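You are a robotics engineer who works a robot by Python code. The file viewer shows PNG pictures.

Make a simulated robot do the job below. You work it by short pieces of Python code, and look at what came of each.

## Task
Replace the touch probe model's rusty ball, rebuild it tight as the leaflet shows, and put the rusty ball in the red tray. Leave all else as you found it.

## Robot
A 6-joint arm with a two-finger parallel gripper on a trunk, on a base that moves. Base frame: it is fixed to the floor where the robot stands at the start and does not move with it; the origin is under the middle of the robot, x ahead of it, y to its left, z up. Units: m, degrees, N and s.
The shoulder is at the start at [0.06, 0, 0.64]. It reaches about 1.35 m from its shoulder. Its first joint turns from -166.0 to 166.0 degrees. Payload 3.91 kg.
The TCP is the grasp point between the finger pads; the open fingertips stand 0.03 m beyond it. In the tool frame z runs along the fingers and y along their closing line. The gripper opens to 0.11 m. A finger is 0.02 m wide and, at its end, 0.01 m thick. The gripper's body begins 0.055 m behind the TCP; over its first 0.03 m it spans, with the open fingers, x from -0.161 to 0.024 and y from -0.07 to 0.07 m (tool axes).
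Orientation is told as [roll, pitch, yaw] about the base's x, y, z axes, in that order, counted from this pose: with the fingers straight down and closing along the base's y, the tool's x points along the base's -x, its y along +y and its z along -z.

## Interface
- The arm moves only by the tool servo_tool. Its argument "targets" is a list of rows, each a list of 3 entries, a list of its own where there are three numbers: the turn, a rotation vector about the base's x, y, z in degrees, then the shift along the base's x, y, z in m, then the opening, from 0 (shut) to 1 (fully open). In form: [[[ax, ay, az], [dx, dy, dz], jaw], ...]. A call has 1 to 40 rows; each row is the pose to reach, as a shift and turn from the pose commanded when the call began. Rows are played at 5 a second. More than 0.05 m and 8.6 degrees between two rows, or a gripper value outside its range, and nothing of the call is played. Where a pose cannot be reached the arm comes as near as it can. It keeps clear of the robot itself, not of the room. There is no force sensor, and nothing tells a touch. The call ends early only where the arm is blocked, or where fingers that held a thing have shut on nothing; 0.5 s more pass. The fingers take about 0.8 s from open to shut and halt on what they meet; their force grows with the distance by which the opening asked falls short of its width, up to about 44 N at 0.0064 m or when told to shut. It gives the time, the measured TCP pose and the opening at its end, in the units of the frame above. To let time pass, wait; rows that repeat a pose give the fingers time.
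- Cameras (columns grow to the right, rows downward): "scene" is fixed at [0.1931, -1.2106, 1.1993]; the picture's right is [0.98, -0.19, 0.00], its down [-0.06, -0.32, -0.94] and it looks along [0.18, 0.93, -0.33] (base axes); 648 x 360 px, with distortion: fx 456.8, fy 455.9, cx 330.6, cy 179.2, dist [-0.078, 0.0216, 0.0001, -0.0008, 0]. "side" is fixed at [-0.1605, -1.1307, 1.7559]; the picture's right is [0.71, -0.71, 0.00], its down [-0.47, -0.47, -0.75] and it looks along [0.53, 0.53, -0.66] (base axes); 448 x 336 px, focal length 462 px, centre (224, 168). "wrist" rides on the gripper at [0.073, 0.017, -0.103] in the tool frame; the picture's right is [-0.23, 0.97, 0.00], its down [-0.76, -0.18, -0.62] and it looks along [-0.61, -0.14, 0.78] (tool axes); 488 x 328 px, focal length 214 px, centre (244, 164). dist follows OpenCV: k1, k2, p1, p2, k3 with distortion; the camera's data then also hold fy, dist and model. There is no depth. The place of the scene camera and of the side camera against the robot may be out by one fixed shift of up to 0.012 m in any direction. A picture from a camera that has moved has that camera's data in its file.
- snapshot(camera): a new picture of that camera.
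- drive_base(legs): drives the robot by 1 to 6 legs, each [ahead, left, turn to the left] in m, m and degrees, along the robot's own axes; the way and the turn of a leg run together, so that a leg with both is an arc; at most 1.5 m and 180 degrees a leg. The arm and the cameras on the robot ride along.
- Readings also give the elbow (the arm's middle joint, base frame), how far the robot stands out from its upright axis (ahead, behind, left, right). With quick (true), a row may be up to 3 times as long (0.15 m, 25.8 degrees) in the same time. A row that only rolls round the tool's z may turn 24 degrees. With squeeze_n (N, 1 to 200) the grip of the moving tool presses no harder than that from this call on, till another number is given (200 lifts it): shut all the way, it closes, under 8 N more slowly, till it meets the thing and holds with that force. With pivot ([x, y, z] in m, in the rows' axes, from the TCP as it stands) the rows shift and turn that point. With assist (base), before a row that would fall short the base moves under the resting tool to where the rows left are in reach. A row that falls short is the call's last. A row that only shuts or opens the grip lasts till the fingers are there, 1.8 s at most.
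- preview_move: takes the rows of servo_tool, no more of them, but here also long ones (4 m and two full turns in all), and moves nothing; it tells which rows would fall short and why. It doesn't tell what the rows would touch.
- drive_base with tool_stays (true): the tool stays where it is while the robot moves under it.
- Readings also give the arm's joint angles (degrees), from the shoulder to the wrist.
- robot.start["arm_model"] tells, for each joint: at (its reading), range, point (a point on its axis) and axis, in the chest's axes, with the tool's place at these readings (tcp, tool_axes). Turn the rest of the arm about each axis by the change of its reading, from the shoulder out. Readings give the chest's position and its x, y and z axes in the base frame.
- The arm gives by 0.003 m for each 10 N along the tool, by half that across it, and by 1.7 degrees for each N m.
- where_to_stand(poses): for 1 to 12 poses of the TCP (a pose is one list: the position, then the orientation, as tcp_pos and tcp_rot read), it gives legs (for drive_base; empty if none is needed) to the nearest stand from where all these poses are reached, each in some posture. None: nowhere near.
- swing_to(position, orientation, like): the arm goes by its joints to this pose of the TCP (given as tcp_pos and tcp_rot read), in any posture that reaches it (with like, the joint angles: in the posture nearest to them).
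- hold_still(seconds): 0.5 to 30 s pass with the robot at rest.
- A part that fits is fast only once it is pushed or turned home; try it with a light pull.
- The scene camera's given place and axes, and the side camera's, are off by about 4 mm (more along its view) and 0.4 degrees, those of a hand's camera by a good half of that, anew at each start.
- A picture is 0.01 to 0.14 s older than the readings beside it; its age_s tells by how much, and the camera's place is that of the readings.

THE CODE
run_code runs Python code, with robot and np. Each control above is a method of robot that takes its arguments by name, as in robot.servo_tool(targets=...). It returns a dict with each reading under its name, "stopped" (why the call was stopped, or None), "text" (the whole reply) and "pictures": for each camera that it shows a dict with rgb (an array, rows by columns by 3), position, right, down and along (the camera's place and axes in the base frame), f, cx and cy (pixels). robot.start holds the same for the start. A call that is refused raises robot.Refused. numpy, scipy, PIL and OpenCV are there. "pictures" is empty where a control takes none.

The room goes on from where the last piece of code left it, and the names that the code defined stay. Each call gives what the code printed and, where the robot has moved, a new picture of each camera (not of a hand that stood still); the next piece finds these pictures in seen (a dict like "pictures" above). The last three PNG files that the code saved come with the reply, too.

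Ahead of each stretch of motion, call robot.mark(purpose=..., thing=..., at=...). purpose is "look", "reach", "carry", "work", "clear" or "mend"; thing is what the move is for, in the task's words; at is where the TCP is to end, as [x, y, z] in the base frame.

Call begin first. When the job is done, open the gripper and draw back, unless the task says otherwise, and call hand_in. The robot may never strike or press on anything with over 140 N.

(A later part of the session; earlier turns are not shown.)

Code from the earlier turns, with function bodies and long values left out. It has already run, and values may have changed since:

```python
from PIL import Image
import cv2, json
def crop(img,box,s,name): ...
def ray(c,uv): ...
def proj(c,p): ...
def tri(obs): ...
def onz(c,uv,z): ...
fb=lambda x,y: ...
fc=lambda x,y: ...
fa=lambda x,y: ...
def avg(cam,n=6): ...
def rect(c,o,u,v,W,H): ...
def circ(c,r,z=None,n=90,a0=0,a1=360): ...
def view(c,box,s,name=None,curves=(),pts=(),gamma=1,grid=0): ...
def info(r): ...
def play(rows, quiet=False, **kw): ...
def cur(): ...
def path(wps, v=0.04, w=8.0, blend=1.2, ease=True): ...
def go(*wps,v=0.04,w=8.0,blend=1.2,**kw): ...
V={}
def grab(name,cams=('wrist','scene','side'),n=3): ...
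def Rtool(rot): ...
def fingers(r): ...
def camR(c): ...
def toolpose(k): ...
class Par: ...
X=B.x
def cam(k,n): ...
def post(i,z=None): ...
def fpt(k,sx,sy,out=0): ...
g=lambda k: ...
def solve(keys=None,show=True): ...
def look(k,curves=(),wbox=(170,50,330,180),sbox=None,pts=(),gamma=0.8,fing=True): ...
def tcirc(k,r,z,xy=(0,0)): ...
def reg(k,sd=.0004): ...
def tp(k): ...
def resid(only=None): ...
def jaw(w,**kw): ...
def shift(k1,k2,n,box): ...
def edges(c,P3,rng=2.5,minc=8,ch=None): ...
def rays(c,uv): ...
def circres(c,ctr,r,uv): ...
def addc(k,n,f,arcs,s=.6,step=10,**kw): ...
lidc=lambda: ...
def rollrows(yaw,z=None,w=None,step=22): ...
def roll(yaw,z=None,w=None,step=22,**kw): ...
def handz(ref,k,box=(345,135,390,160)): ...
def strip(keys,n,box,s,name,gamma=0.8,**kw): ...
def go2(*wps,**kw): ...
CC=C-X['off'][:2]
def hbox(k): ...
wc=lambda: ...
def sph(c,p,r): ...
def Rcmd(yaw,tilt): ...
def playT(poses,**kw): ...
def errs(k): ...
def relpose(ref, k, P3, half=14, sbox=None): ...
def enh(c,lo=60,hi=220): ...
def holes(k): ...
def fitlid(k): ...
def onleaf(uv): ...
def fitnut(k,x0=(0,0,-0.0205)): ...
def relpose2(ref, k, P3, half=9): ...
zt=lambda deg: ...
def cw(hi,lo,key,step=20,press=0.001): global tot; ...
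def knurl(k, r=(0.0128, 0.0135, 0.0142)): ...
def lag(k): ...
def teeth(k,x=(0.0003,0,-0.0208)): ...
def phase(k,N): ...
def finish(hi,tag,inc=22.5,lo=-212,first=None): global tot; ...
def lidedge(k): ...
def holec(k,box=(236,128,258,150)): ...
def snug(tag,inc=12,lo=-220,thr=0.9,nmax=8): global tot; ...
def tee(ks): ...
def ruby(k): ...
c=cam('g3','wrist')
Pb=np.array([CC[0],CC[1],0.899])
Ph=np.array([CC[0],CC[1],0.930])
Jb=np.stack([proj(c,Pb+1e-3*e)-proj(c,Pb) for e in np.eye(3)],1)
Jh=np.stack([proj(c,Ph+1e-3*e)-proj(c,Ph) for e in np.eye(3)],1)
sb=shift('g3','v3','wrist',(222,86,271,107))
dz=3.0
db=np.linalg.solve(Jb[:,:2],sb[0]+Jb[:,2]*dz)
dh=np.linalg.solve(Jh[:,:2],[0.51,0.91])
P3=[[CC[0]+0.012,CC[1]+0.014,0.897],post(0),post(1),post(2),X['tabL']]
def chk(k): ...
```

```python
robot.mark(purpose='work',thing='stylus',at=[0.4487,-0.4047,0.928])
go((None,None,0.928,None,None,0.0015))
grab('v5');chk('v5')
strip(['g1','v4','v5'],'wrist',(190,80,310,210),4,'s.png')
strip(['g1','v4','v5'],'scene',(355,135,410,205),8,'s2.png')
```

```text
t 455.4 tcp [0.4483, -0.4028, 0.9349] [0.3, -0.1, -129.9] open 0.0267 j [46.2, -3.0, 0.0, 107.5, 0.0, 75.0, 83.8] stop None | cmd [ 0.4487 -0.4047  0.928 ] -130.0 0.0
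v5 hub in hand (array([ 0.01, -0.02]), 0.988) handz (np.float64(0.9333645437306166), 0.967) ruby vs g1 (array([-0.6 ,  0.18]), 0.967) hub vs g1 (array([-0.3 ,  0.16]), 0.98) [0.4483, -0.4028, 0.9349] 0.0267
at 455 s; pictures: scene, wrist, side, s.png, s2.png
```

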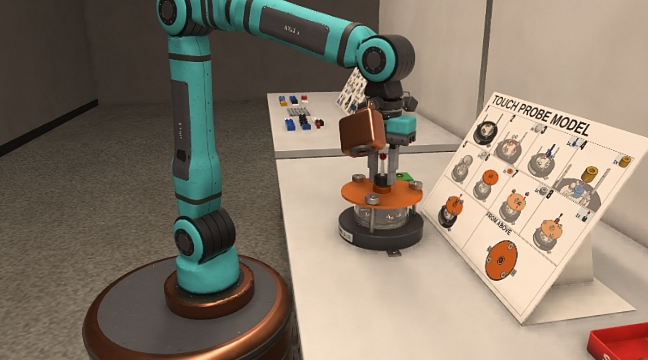

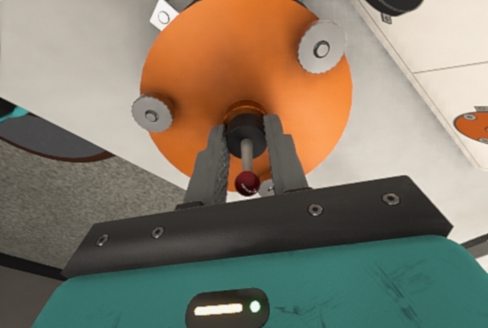

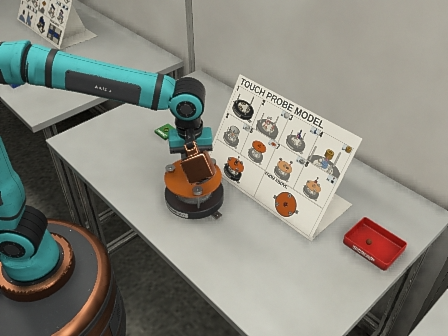

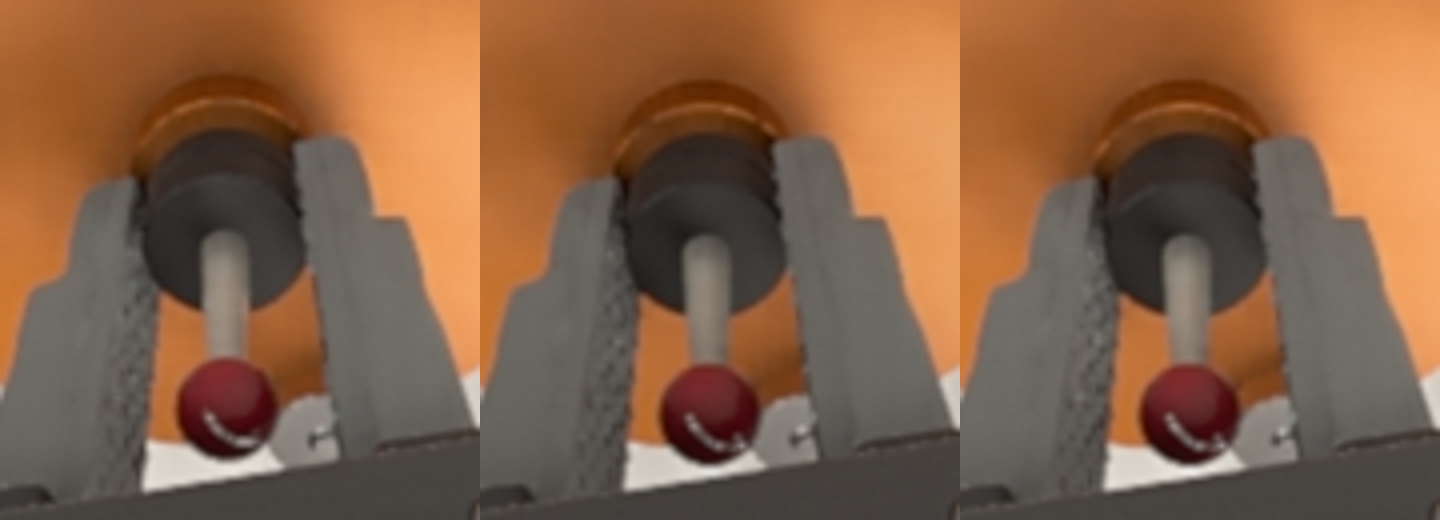

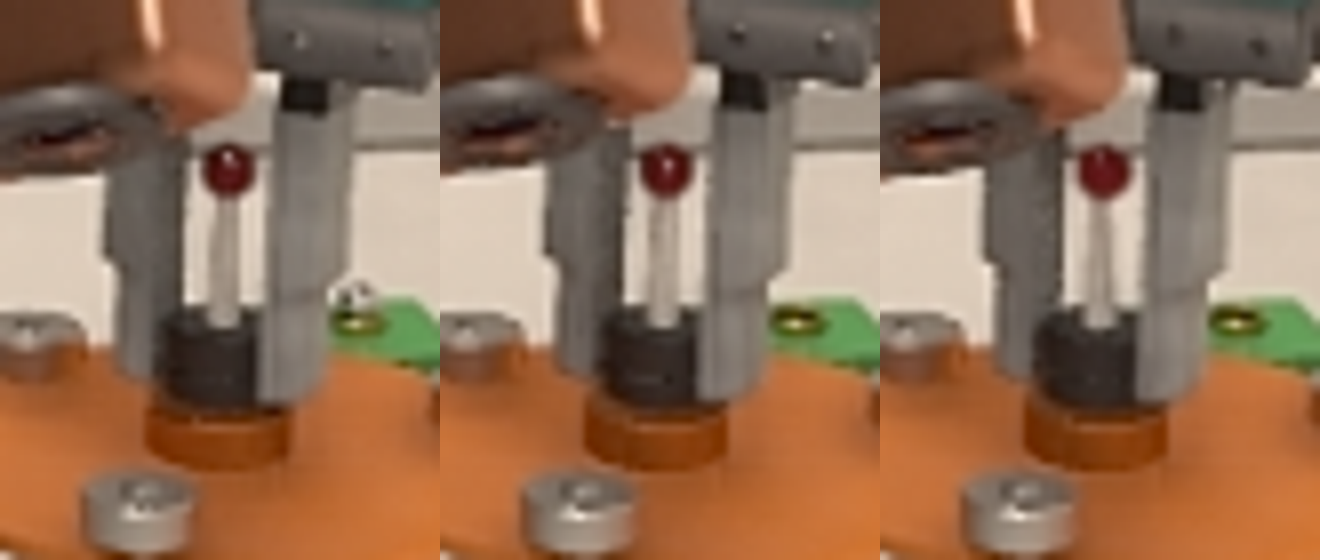

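```python
for k in ('a3','g1','g2','g3','v4','v5'):
    print(k,V[k]['st']['p'][2],'handz',handz('g1',k,hbox('g1')),'ruby',shift('g1',k,'scene',(379,150,388,164)),'hub',shift('g1',k,'scene',(377,166,388,180)),'inner',shift('g1',k,'scene',(380,210,405,226)))
strip(['g1','g2','g3','v5'],'scene',(350,160,415,235),6,'s2.png')
Image.fromarray(view(V['start']['scene'],(430,110,640,300),5,None,gamma=1.0)).save('s.png')
```

```text
a3 0.933 handz (np.float64(0.9328656944150361), 0.977) ruby (array([-0.18,  0.11]), 0.981) hub (array([0.11, 0.1 ]), 0.888) inner (array([-0.02, -0.06]), 0.966)
g1 0.933 handz (np.float64(0.933), 1.0) ruby (array([0., 0.]), 1.0) hub (array([0., 0.]), 1.0) inner (array([0., 0.]), 1.0)
g2 0.938 handz (np.float64(0.9378350010587047), 0.944) ruby (array([ 0.23, -2.38]), 0.955) hub (array([ 0.18, -2.4 ]), 0.982) inner (array([-0.05, -0.09]), 0.952)
g3 0.948 handz (np.float64(0.9489248050743049), 0.88) ruby (array([-0.06, -6.04]), 0.673) hub (array([ 0.11, -7.4 ]), 0.986) inner (array([-0.07, -0.08]), 0.952)
v4 0.9325 handz (np.float64(0.9339785121190236), 0.977) ruby (array([-0.33,  0.07]), 0.963) hub (array([-0.  , -0.08]), 0.991) inner (array([-0.04, -0.08]), 0.946)
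v5 0.928 handz (np.float64(0.9333645437306166), 0.967) ruby (array([-0.6 ,  0.18]), 0.967) hub (array([-0.3 ,  0.16]), 0.98) inner (array([-0.06, -0.  ]), 0.919)
at 455 s; pictures: s2.png, s.png
```

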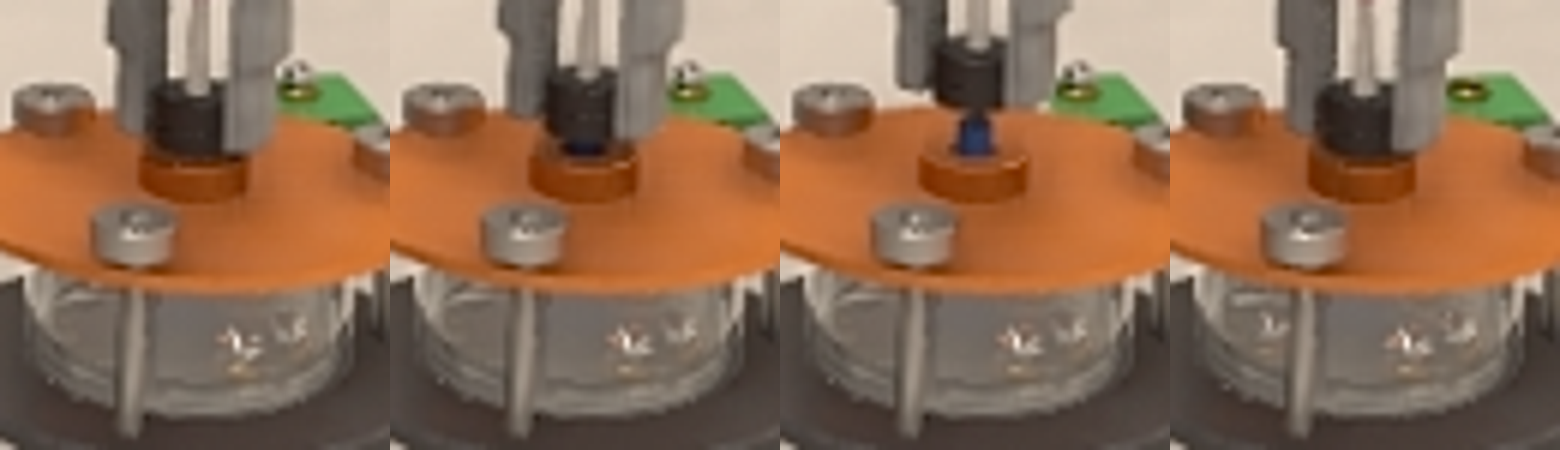

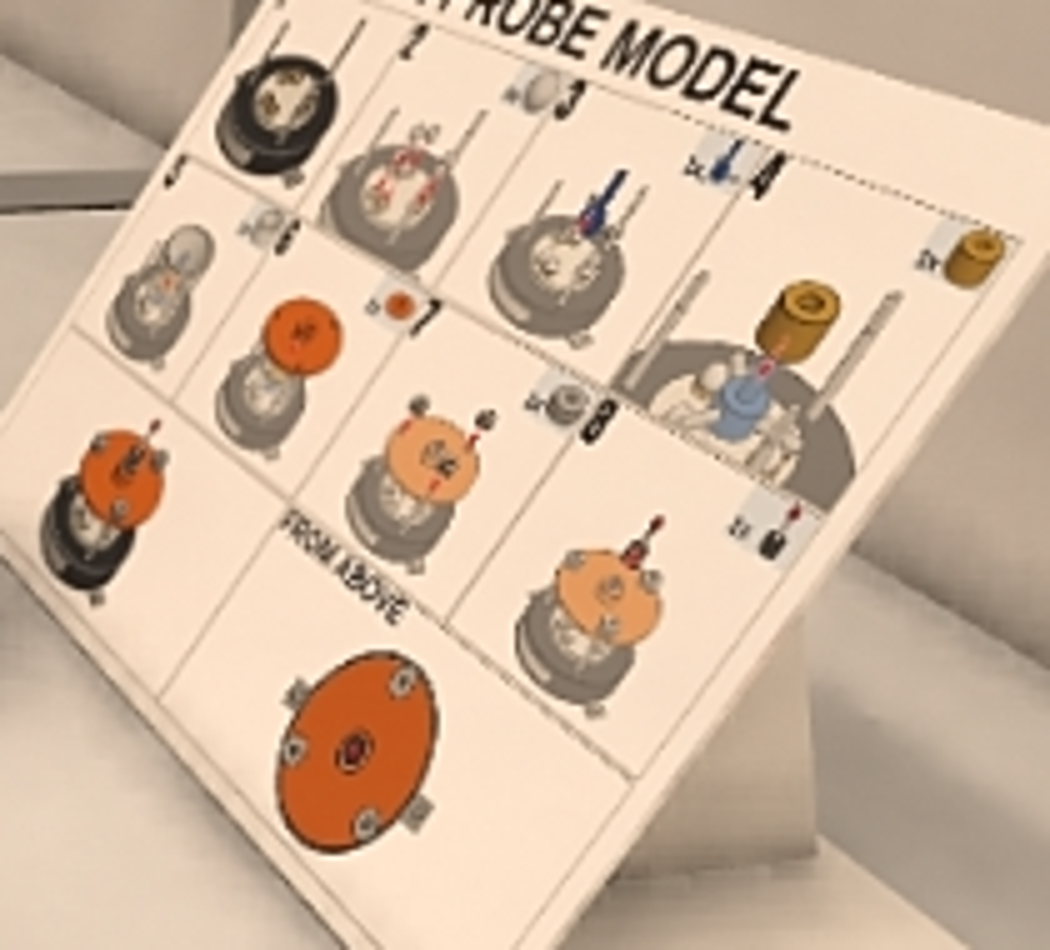

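```python
def avg(name,N=6): return np.mean([robot.snapshot(camera=name)['pictures'][name]['rgb'].astype(float) for _ in range(N)],0)
A5=avg('scene')
robot.mark(purpose='work',thing='stylus',at=[0.4487,-0.4047,0.9352])
go((None,None,0.9352,None,None,0.002))
grab('v6');chk('v6')
A6=avg('scene')
def cr(a,b=(350,160,415,235),s=7): return cv2.resize(np.clip(a[b[1]:b[3],b[0]:b[2]],0,255).astype(np.uint8),None,fx=s,fy=s,interpolation=cv2.INTER_CUBIC)
Image.fromarray(np.hstack([cr(A5),cr(A6),cr(128+4*(A6-A5))])).save('s.png')
strip(['v4','v5','v6'],'wrist',(190,80,310,210),4,'s2.png')
```

```text
t 456.8 tcp [0.4486, -0.4039, 0.9365] [0.2, -0.1, -129.9] open 0.0267 j [46.1, -3.0, 0.0, 107.4, 0.0, 75.2, 83.8] stop None | cmd [ 0.4487 -0.4047  0.9352] -130.0 0.0
Traceback (most recent call last):
  File "code104", line 5, in <module>
    grab('v6');chk('v6')
               ~~~^^^^^^
  File "code101", line 5, in chk
    print(k,'hub in hand',shift('v3',k,'wrist',(232,126,261,164)),'handz',handz('g1',k,hbox('g1')),'ruby vs g1',shift('g1',k,'scene',(379,150,388,164)),'hub vs g1',shift('g1',k,'scene',(377,166,388,180)),V[k]['r']['tcp_pos'],V[k]['r']['opening'])
                          ~~~~~^^^^^^^^^^^^^^^^^^^^^^^^^^^^^^^^^^
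  File "code17", line 3, in shift
    a=V[k1][n]['rgb'].astype(np.float32).mean(2);b=V[k2][n]['rgb'].astype(np.float32).mean(2)
                                                   ~~~~~~~~^^^^^^^
IndexError: only integers, slices (`:`), ellipsis (`...`), numpy.newaxis (`None`) and integer or boolean arrays are valid indices
at 457 s; pictures: scene, wrist, side
```

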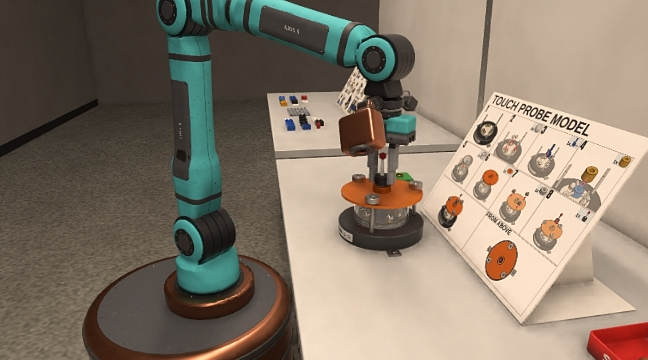

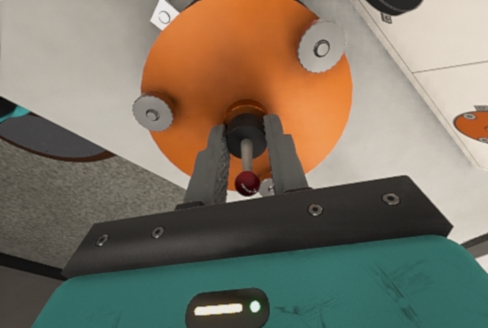

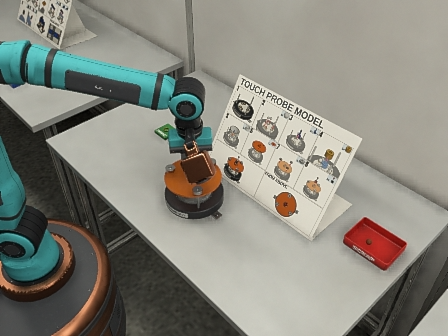

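```python
def avg(name,N=6):
    ps=[robot.snapshot(camera=name)['pictures'][name] for _ in range(N)]
    d=dict(ps[-1]);d['f32']=np.mean([p['rgb'].astype(float) for p in ps],0);d['rgb']=np.round(d['f32']).astype(np.uint8);return d
grab('v6');chk('v6')
A6=avg('scene')['f32']
def cr(a,b=(350,160,415,235),s=7): return cv2.resize(np.clip(a[b[1]:b[3],b[0]:b[2]],0,255).astype(np.uint8),None,fx=s,fy=s,interpolation=cv2.INTER_CUBIC)
Image.fromarray(np.hstack([cr(A5),cr(A6),cr(128+4*(A6-A5))])).save('s.png')
strip(['v4','v5','v6'],'wrist',(190,80,310,210),4,'s2.png')
```

```text
v6 hub in hand (array([ 0.01, -0.01]), 0.989) handz (np.float64(0.9343046828253648), 0.952) ruby vs g1 (array([-0.84, -0.2 ]), 0.976) hub vs g1 (array([-0.49, -0.23]), 0.97) [0.4486, -0.4039, 0.9365] 0.0267
at 457 s; pictures: s.png, s2.png
```

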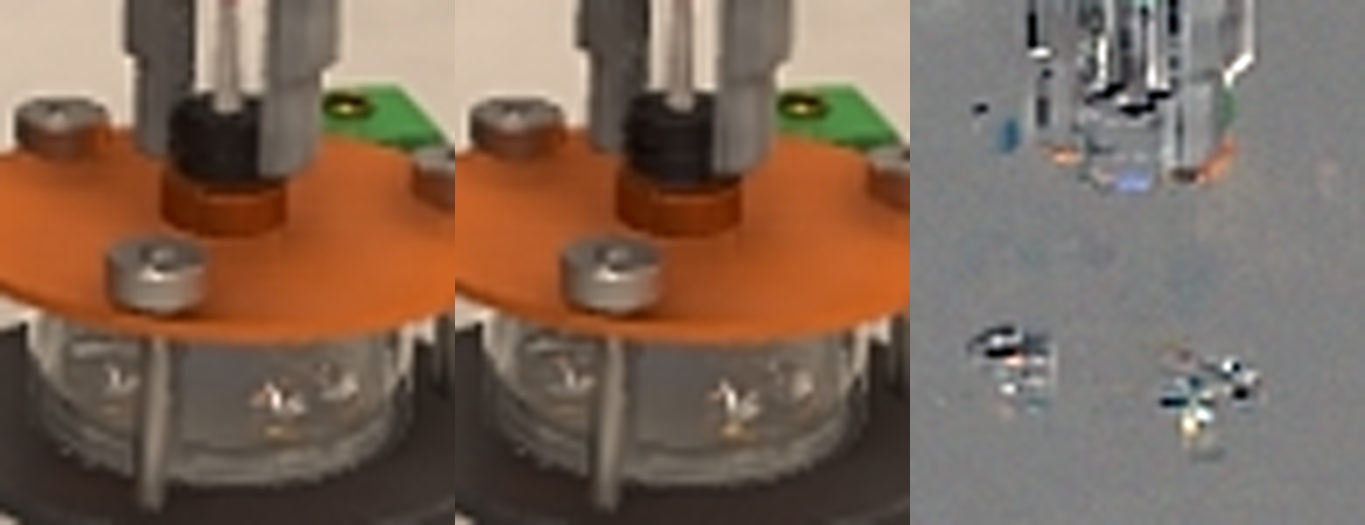

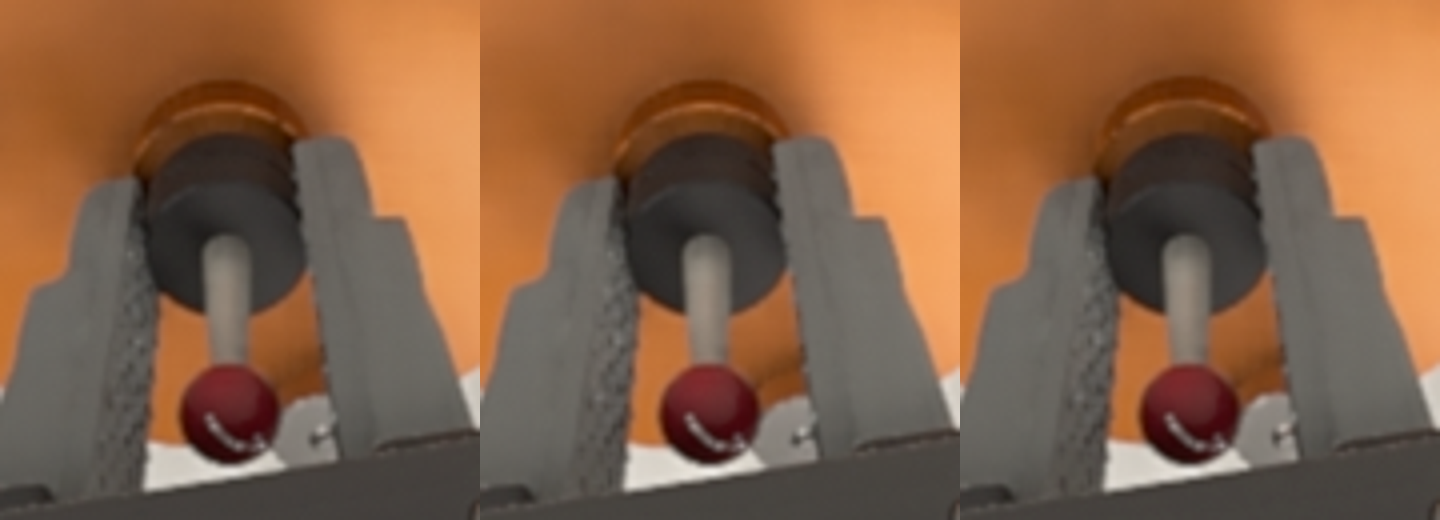

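```python
b=(354,203,408,228)
def cr2(a,s=13): 
    g=np.clip((a[b[1]:b[3],b[0]:b[2]].astype(float)-50)*1.7,0,255).astype(np.uint8);return cv2.resize(g,None,fx=s,fy=s,interpolation=cv2.INTER_CUBIC)
Image.fromarray(np.vstack([np.hstack([cr2(V['v3']['scene']['rgb']),cr2(V['v4']['scene']['rgb'])]),np.hstack([cr2(A5),cr2(A6)])])).save('s.png')
for k in ('v3','v4','v5','v6'):
    g=V[k]['scene']['rgb'].astype(float).mean(2)
    print(k,'left pin col profile',g[206:214,360:366].mean(1).round(0),'near',g[212:223,388:392].mean(1).round(0),'right',g[209:218,398:401].mean(1).round(0))
```

```text
v3 left pin col profile [ 91.  82.  79. 121.  93.  94.  87.  86.] near [ 85.  85.  98. 110. 127. 149. 131.  95.  87. 112.  93.] right [107. 103. 108. 104. 116. 124. 136. 111.  88.]
v4 left pin col profile [ 93.  90.  77. 118.  96.  90.  87.  87.] near [ 84.  86.  96. 109. 128. 152. 132.  98.  87. 112.  93.] right [107. 103. 108. 103. 114. 122. 142. 111.  88.]
v5 left pin col profile [ 91.  88.  74. 118. 104.  77.  87.  86.] near [ 87.  87.  95. 110. 127. 153. 124.  98.  87. 112.  93.] right [107. 103. 107. 101. 113. 134. 150. 116.  88.]
v6 left pin col profile [ 88.  74.  80. 110.  77.  87.  88.  88.] near [ 88.  85.  92. 109. 129. 142. 133. 114.  98. 119.  94.] right [107. 103. 108. 100. 124. 137. 146. 114.  89.]
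at 457 s; pictures: s.png
```

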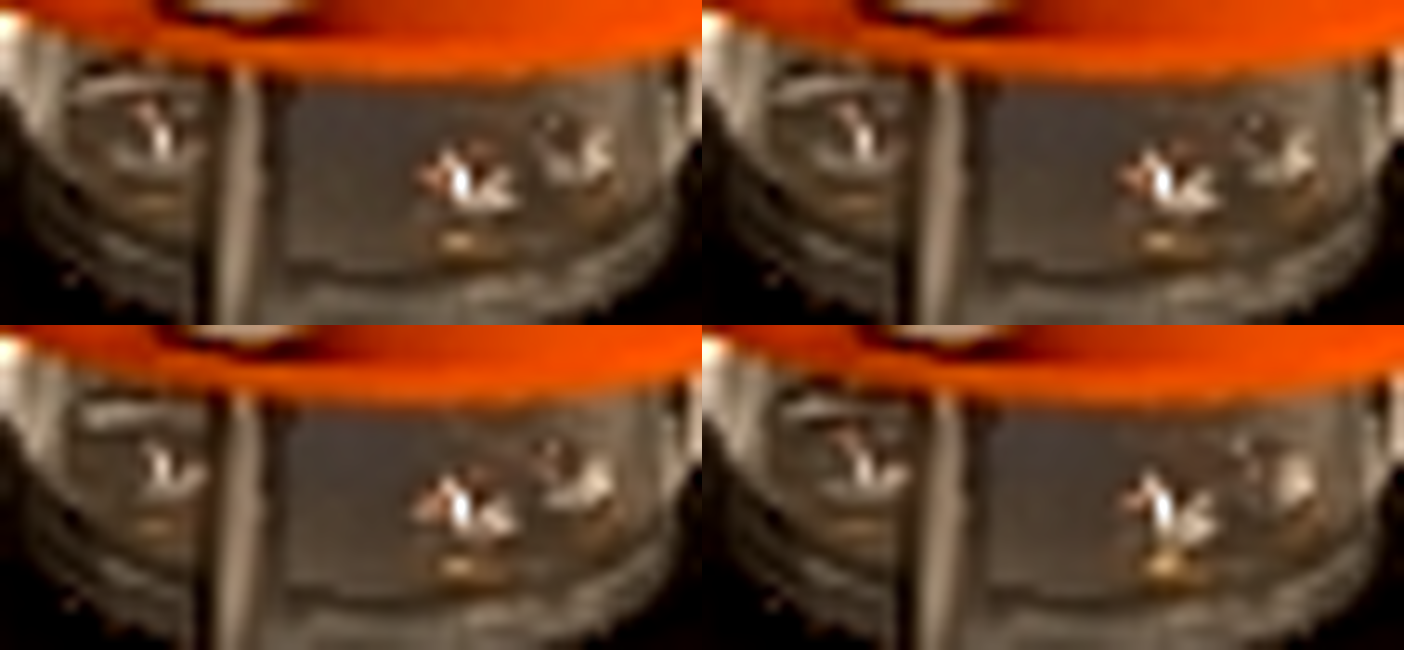

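```python
robot.mark(purpose='work',thing='stylus',at=[0.4493,-0.4047,0.9368])
play([[0.4493,-0.4047,0.9368,-130,0.0]])
grab('v7',n=6);chk('v7')
A7=V['v7']['scene']['f32']
Image.fromarray(np.vstack([np.hstack([cr2(V['v3']['scene']['rgb']),cr2(A7)]),np.hstack([cr2(A5),cr2(A6)])])).save('s.png')
for k in ('v3','v4','v5','v6','v7'):
    g=V[k]['scene']['rgb'].astype(float).mean(2)
    print(k,'left pin col profile',g[205:214,360:366].mean(1).round(0))
Image.fromarray(np.hstack([cr(V['v3']['scene']['rgb']),cr(A7),cr(128+4*(A7-V['v3']['scene']['rgb']))])).save('s2.png')
```

```text
t 457.6 tcp [0.4491, -0.4028, 0.9361] [-0.1, -0.2, -129.9] open 0.0267 j [46.0, -2.9, 0.0, 107.2, -0.2, 75.6, 83.9] stop None | cmd [ 0.4493 -0.4047  0.9368] -130.0 0.0
v7 hub in hand (array([ 0.02, -0.01]), 0.991) handz (np.float64(0.9356669251871427), 0.963) ruby vs g1 (array([-0.31, -0.68]), 0.963) hub vs g1 (array([-0.05, -0.91]), 0.991) [0.4491, -0.4028, 0.9361] 0.0267
v3 left pin col profile [ 87.  91.  82.  79. 121.  93.  94.  87.  86.]
v4 left pin col profile [ 85.  93.  90.  77. 118.  96.  90.  87.  87.]
v5 left pin col profile [ 85.  91.  88.  74. 118. 104.  77.  87.  86.]
v6 left pin col profile [ 86.  88.  74.  80. 110.  77.  87.  88.  88.]
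v7 left pin col profile [86. 89. 78. 78. 80. 68. 92. 87. 88.]
at 458 s; pictures: scene, wrist, side, s.png, s2.png
```

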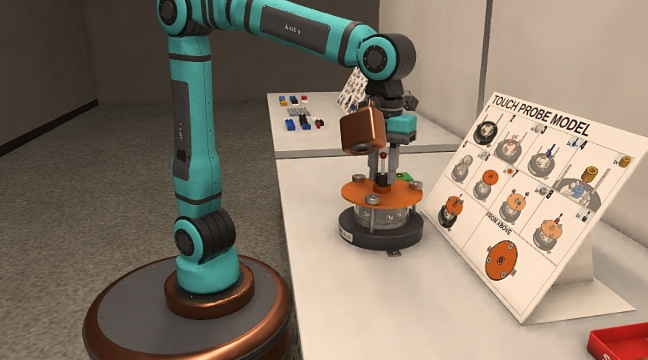

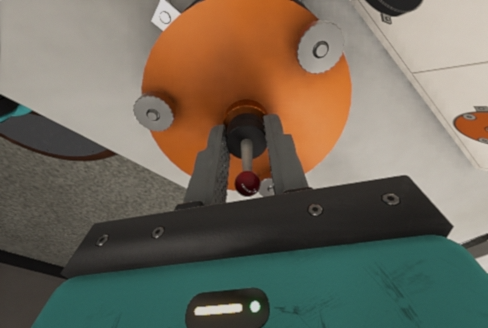

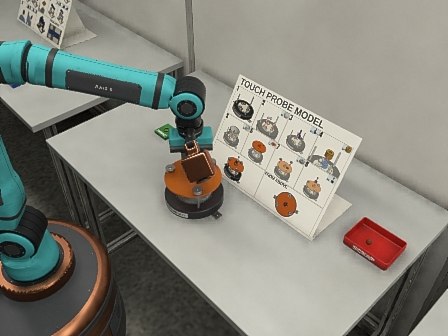

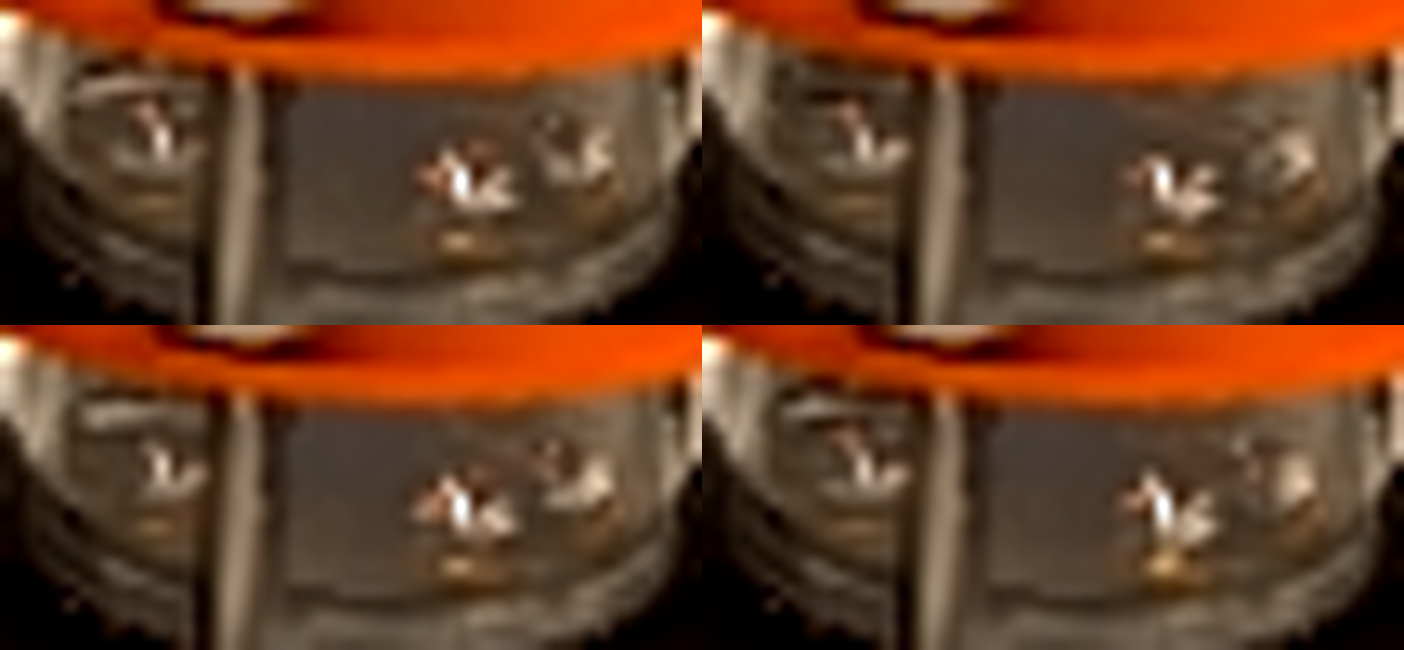

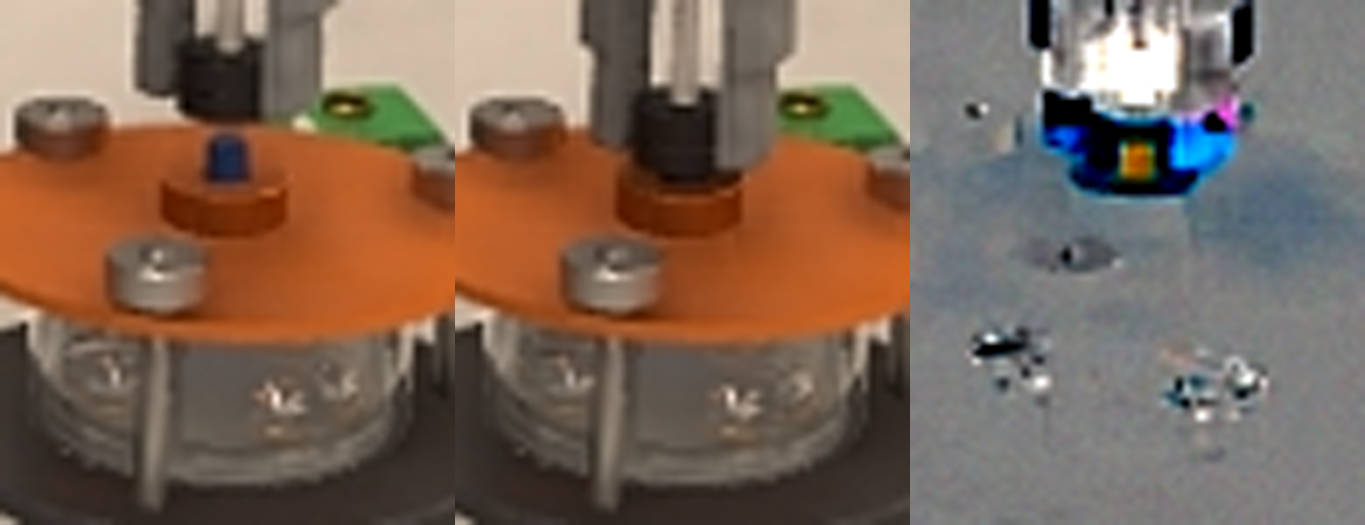

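```python
robot.mark(purpose='work',thing='stylus',at=[0.4492,-0.4049,0.9322])
go((0.4492,-0.4049,0.9322,None,None,0.002))
grab('v8');chk('v8')
robot.mark(purpose='clear',thing='stylus',at=[0.40,-0.38,1.06])
jaw(0.05)
grab('v9');print('released vs a3: ruby',shift('a3','v9','scene',(379,150,388,164)),'hub',shift('a3','v9','scene',(377,166,388,180)))
go((None,None,1.02,None,None,0.025),(0.40,-0.38,1.06,None,None,0.03))
grab('end',n=6)
print('ruby',shift('start','end','scene',(379,150,388,164)),'hub',shift('start','end','scene',(374,166,391,186)),'side',shift('start','end','side',(183,150,201,178)),'lid',lidedge('end'),lidedge('start'))
strip(['start','end'],'scene',(330,140,435,262),6,'s.png')
strip(['start','end'],'side',(0,0,448,336),1.6 if False else 2,'s2.png',gamma=1.0)
Image.fromarray(np.hstack([cr2(V['v3']['scene']['rgb']),cr2(V['end']['scene']['rgb'])])).save('s3.png')
```

```text
t 458.6 tcp [0.4498, -0.4045, 0.9357] [0.0, -0.2, -129.9] open 0.0267 j [46.1, -2.9, 0.0, 107.3, -0.2, 75.4, 83.9] stop None | cmd [ 0.4492 -0.4049  0.9322] -130.0 0.0
v8 hub in hand (array([ 0.  , -0.01]), 0.988) handz (np.float64(0.9338633930461973), 0.978) ruby vs g1 (array([-0.26,  0.08]), 0.968) hub vs g1 (array([-0.01, -0.1 ]), 0.993) [0.4498, -0.4045, 0.9357] 0.0267
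t 459.2 tcp [0.4486, -0.4049, 0.9337] [-0.1, -0.2, -129.9] open 0.0495 j [46.1, -2.8, 0.0, 107.4, -0.2, 75.3, 83.9] stop None | cmd [ 0.4492 -0.4049  0.9322] -130.0 0.05
released vs a3: ruby (array([-0.05, -0.12]), 0.99) hub (array([-0.08, -0.07]), 0.997)
t 461.1 tcp [0.3996, -0.3788, 1.0629] [0.0, -0.2, -129.9] open 0.0495 j [48.1, -8.4, 0.0, 99.5, -0.2, 88.8, 81.9] stop None | cmd [ 0.4  -0.38  1.06] -130.0 0.05
ruby (array([-0.02, -0.08]), 0.992) hub (array([-0.03, -0.07]), 0.998) side (array([-0.08,  0.01]), 0.99) lid [205.3  209.32 208.03] [205.22 209.3  208.05]
at 461 s; pictures: scene, wrist, side, s.png, s2.png, s3.png
```

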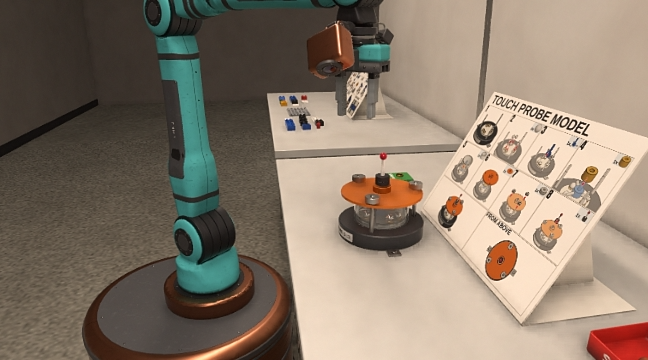

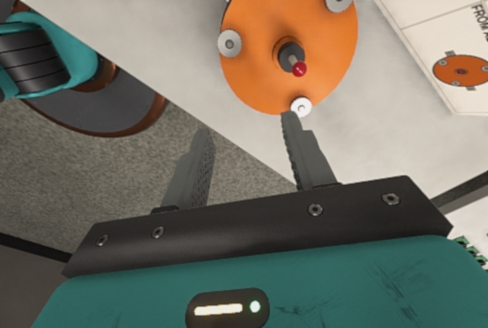

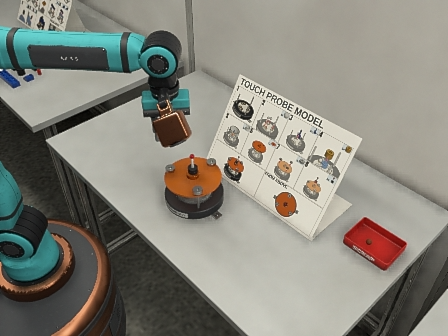

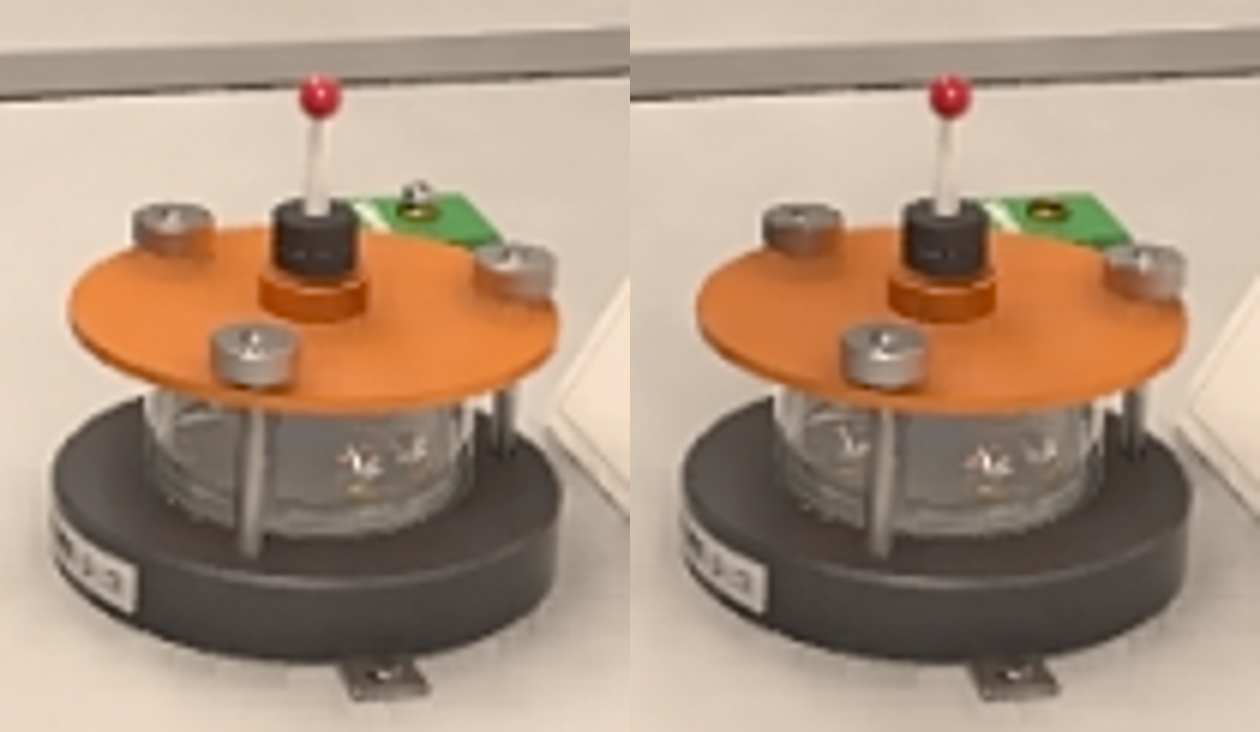

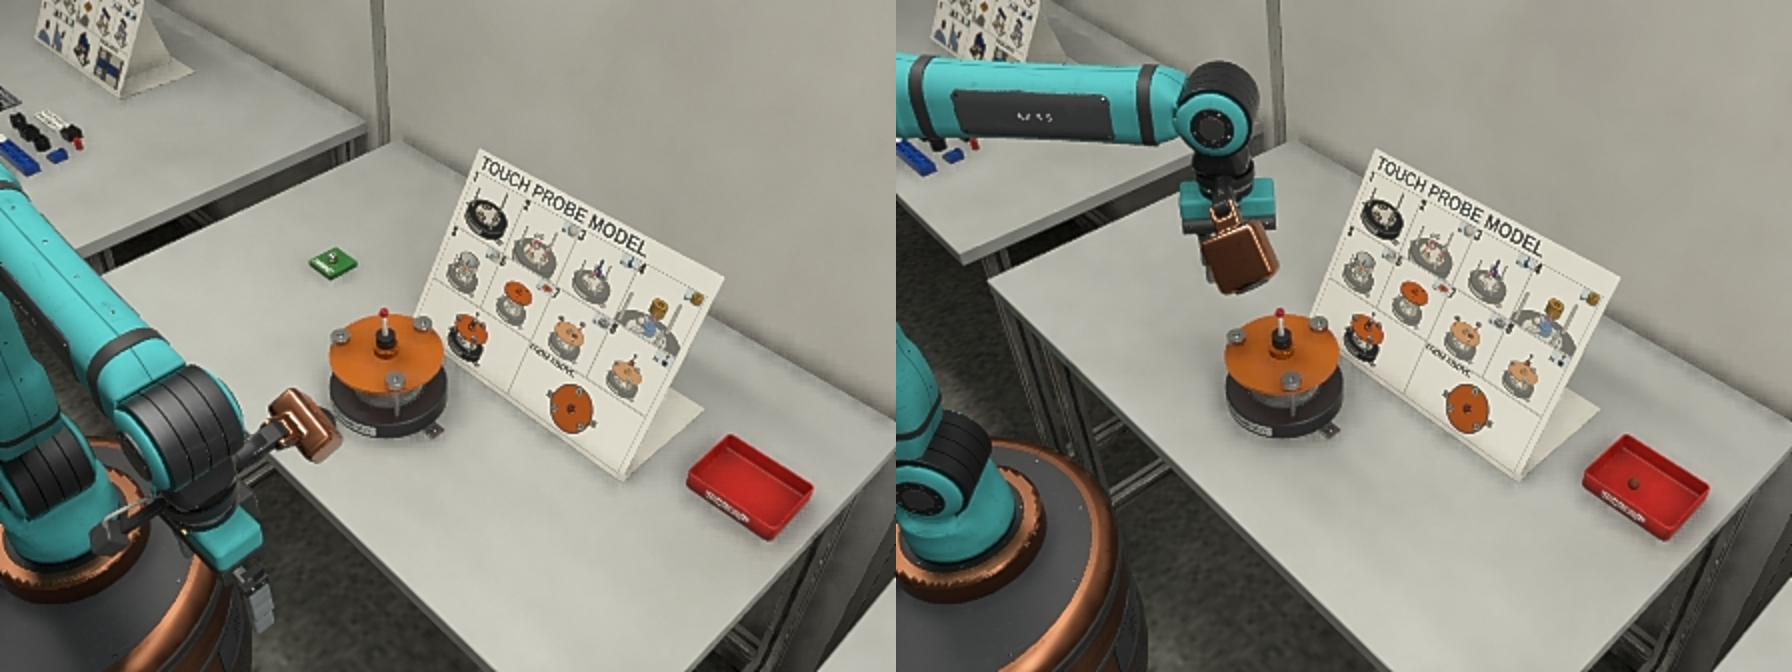

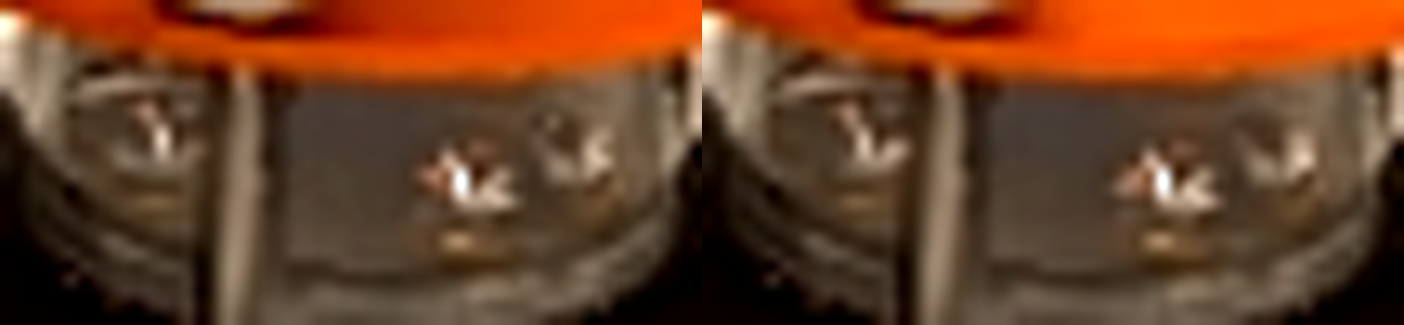

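```python
for nm,cn,bx in (('nutL','scene',(350,172,367,184)),('nutN','scene',(363,191,382,206)),('nutR','scene',(408,179,425,192)),('holder','scene',(403,170,416,181)),('tray','side',(342,232,364,262)),('leaflet','side',(235,72,365,150)),('base','scene',(336,222,426,258)),('ring','scene',(396,206,412,228))):
    print(nm,shift('start','end',cn,bx))
strip(['start','end'],'side',(335,210,415,275),7,'s.png')
```

```text
nutL (array([-0.1 ,  0.06]), 0.974)
nutN (array([-0.15,  0.16]), 0.927)
nutR (array([-0.17, -0.14]), 0.962)
holder (array([-0.03, -0.  ]), 0.999)
tray (array([0.01, 0.  ]), 0.999)
leaflet (array([0., 0.]), 1.0)
base (array([-0.11, -0.01]), 0.997)
ring (array([-0.02, -0.02]), 0.995)
at 461 s; pictures: s.png
```

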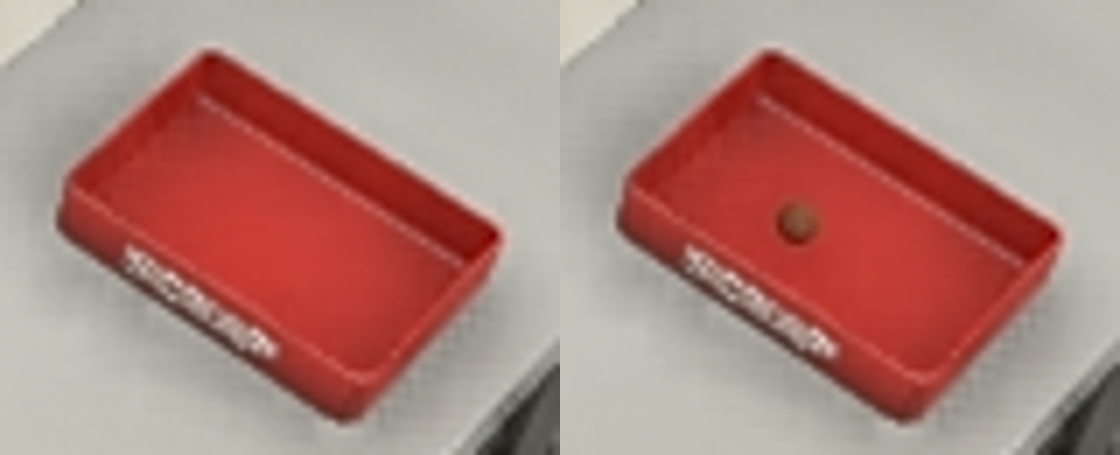

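Request:
hand_in()

```text
Handed in.
```

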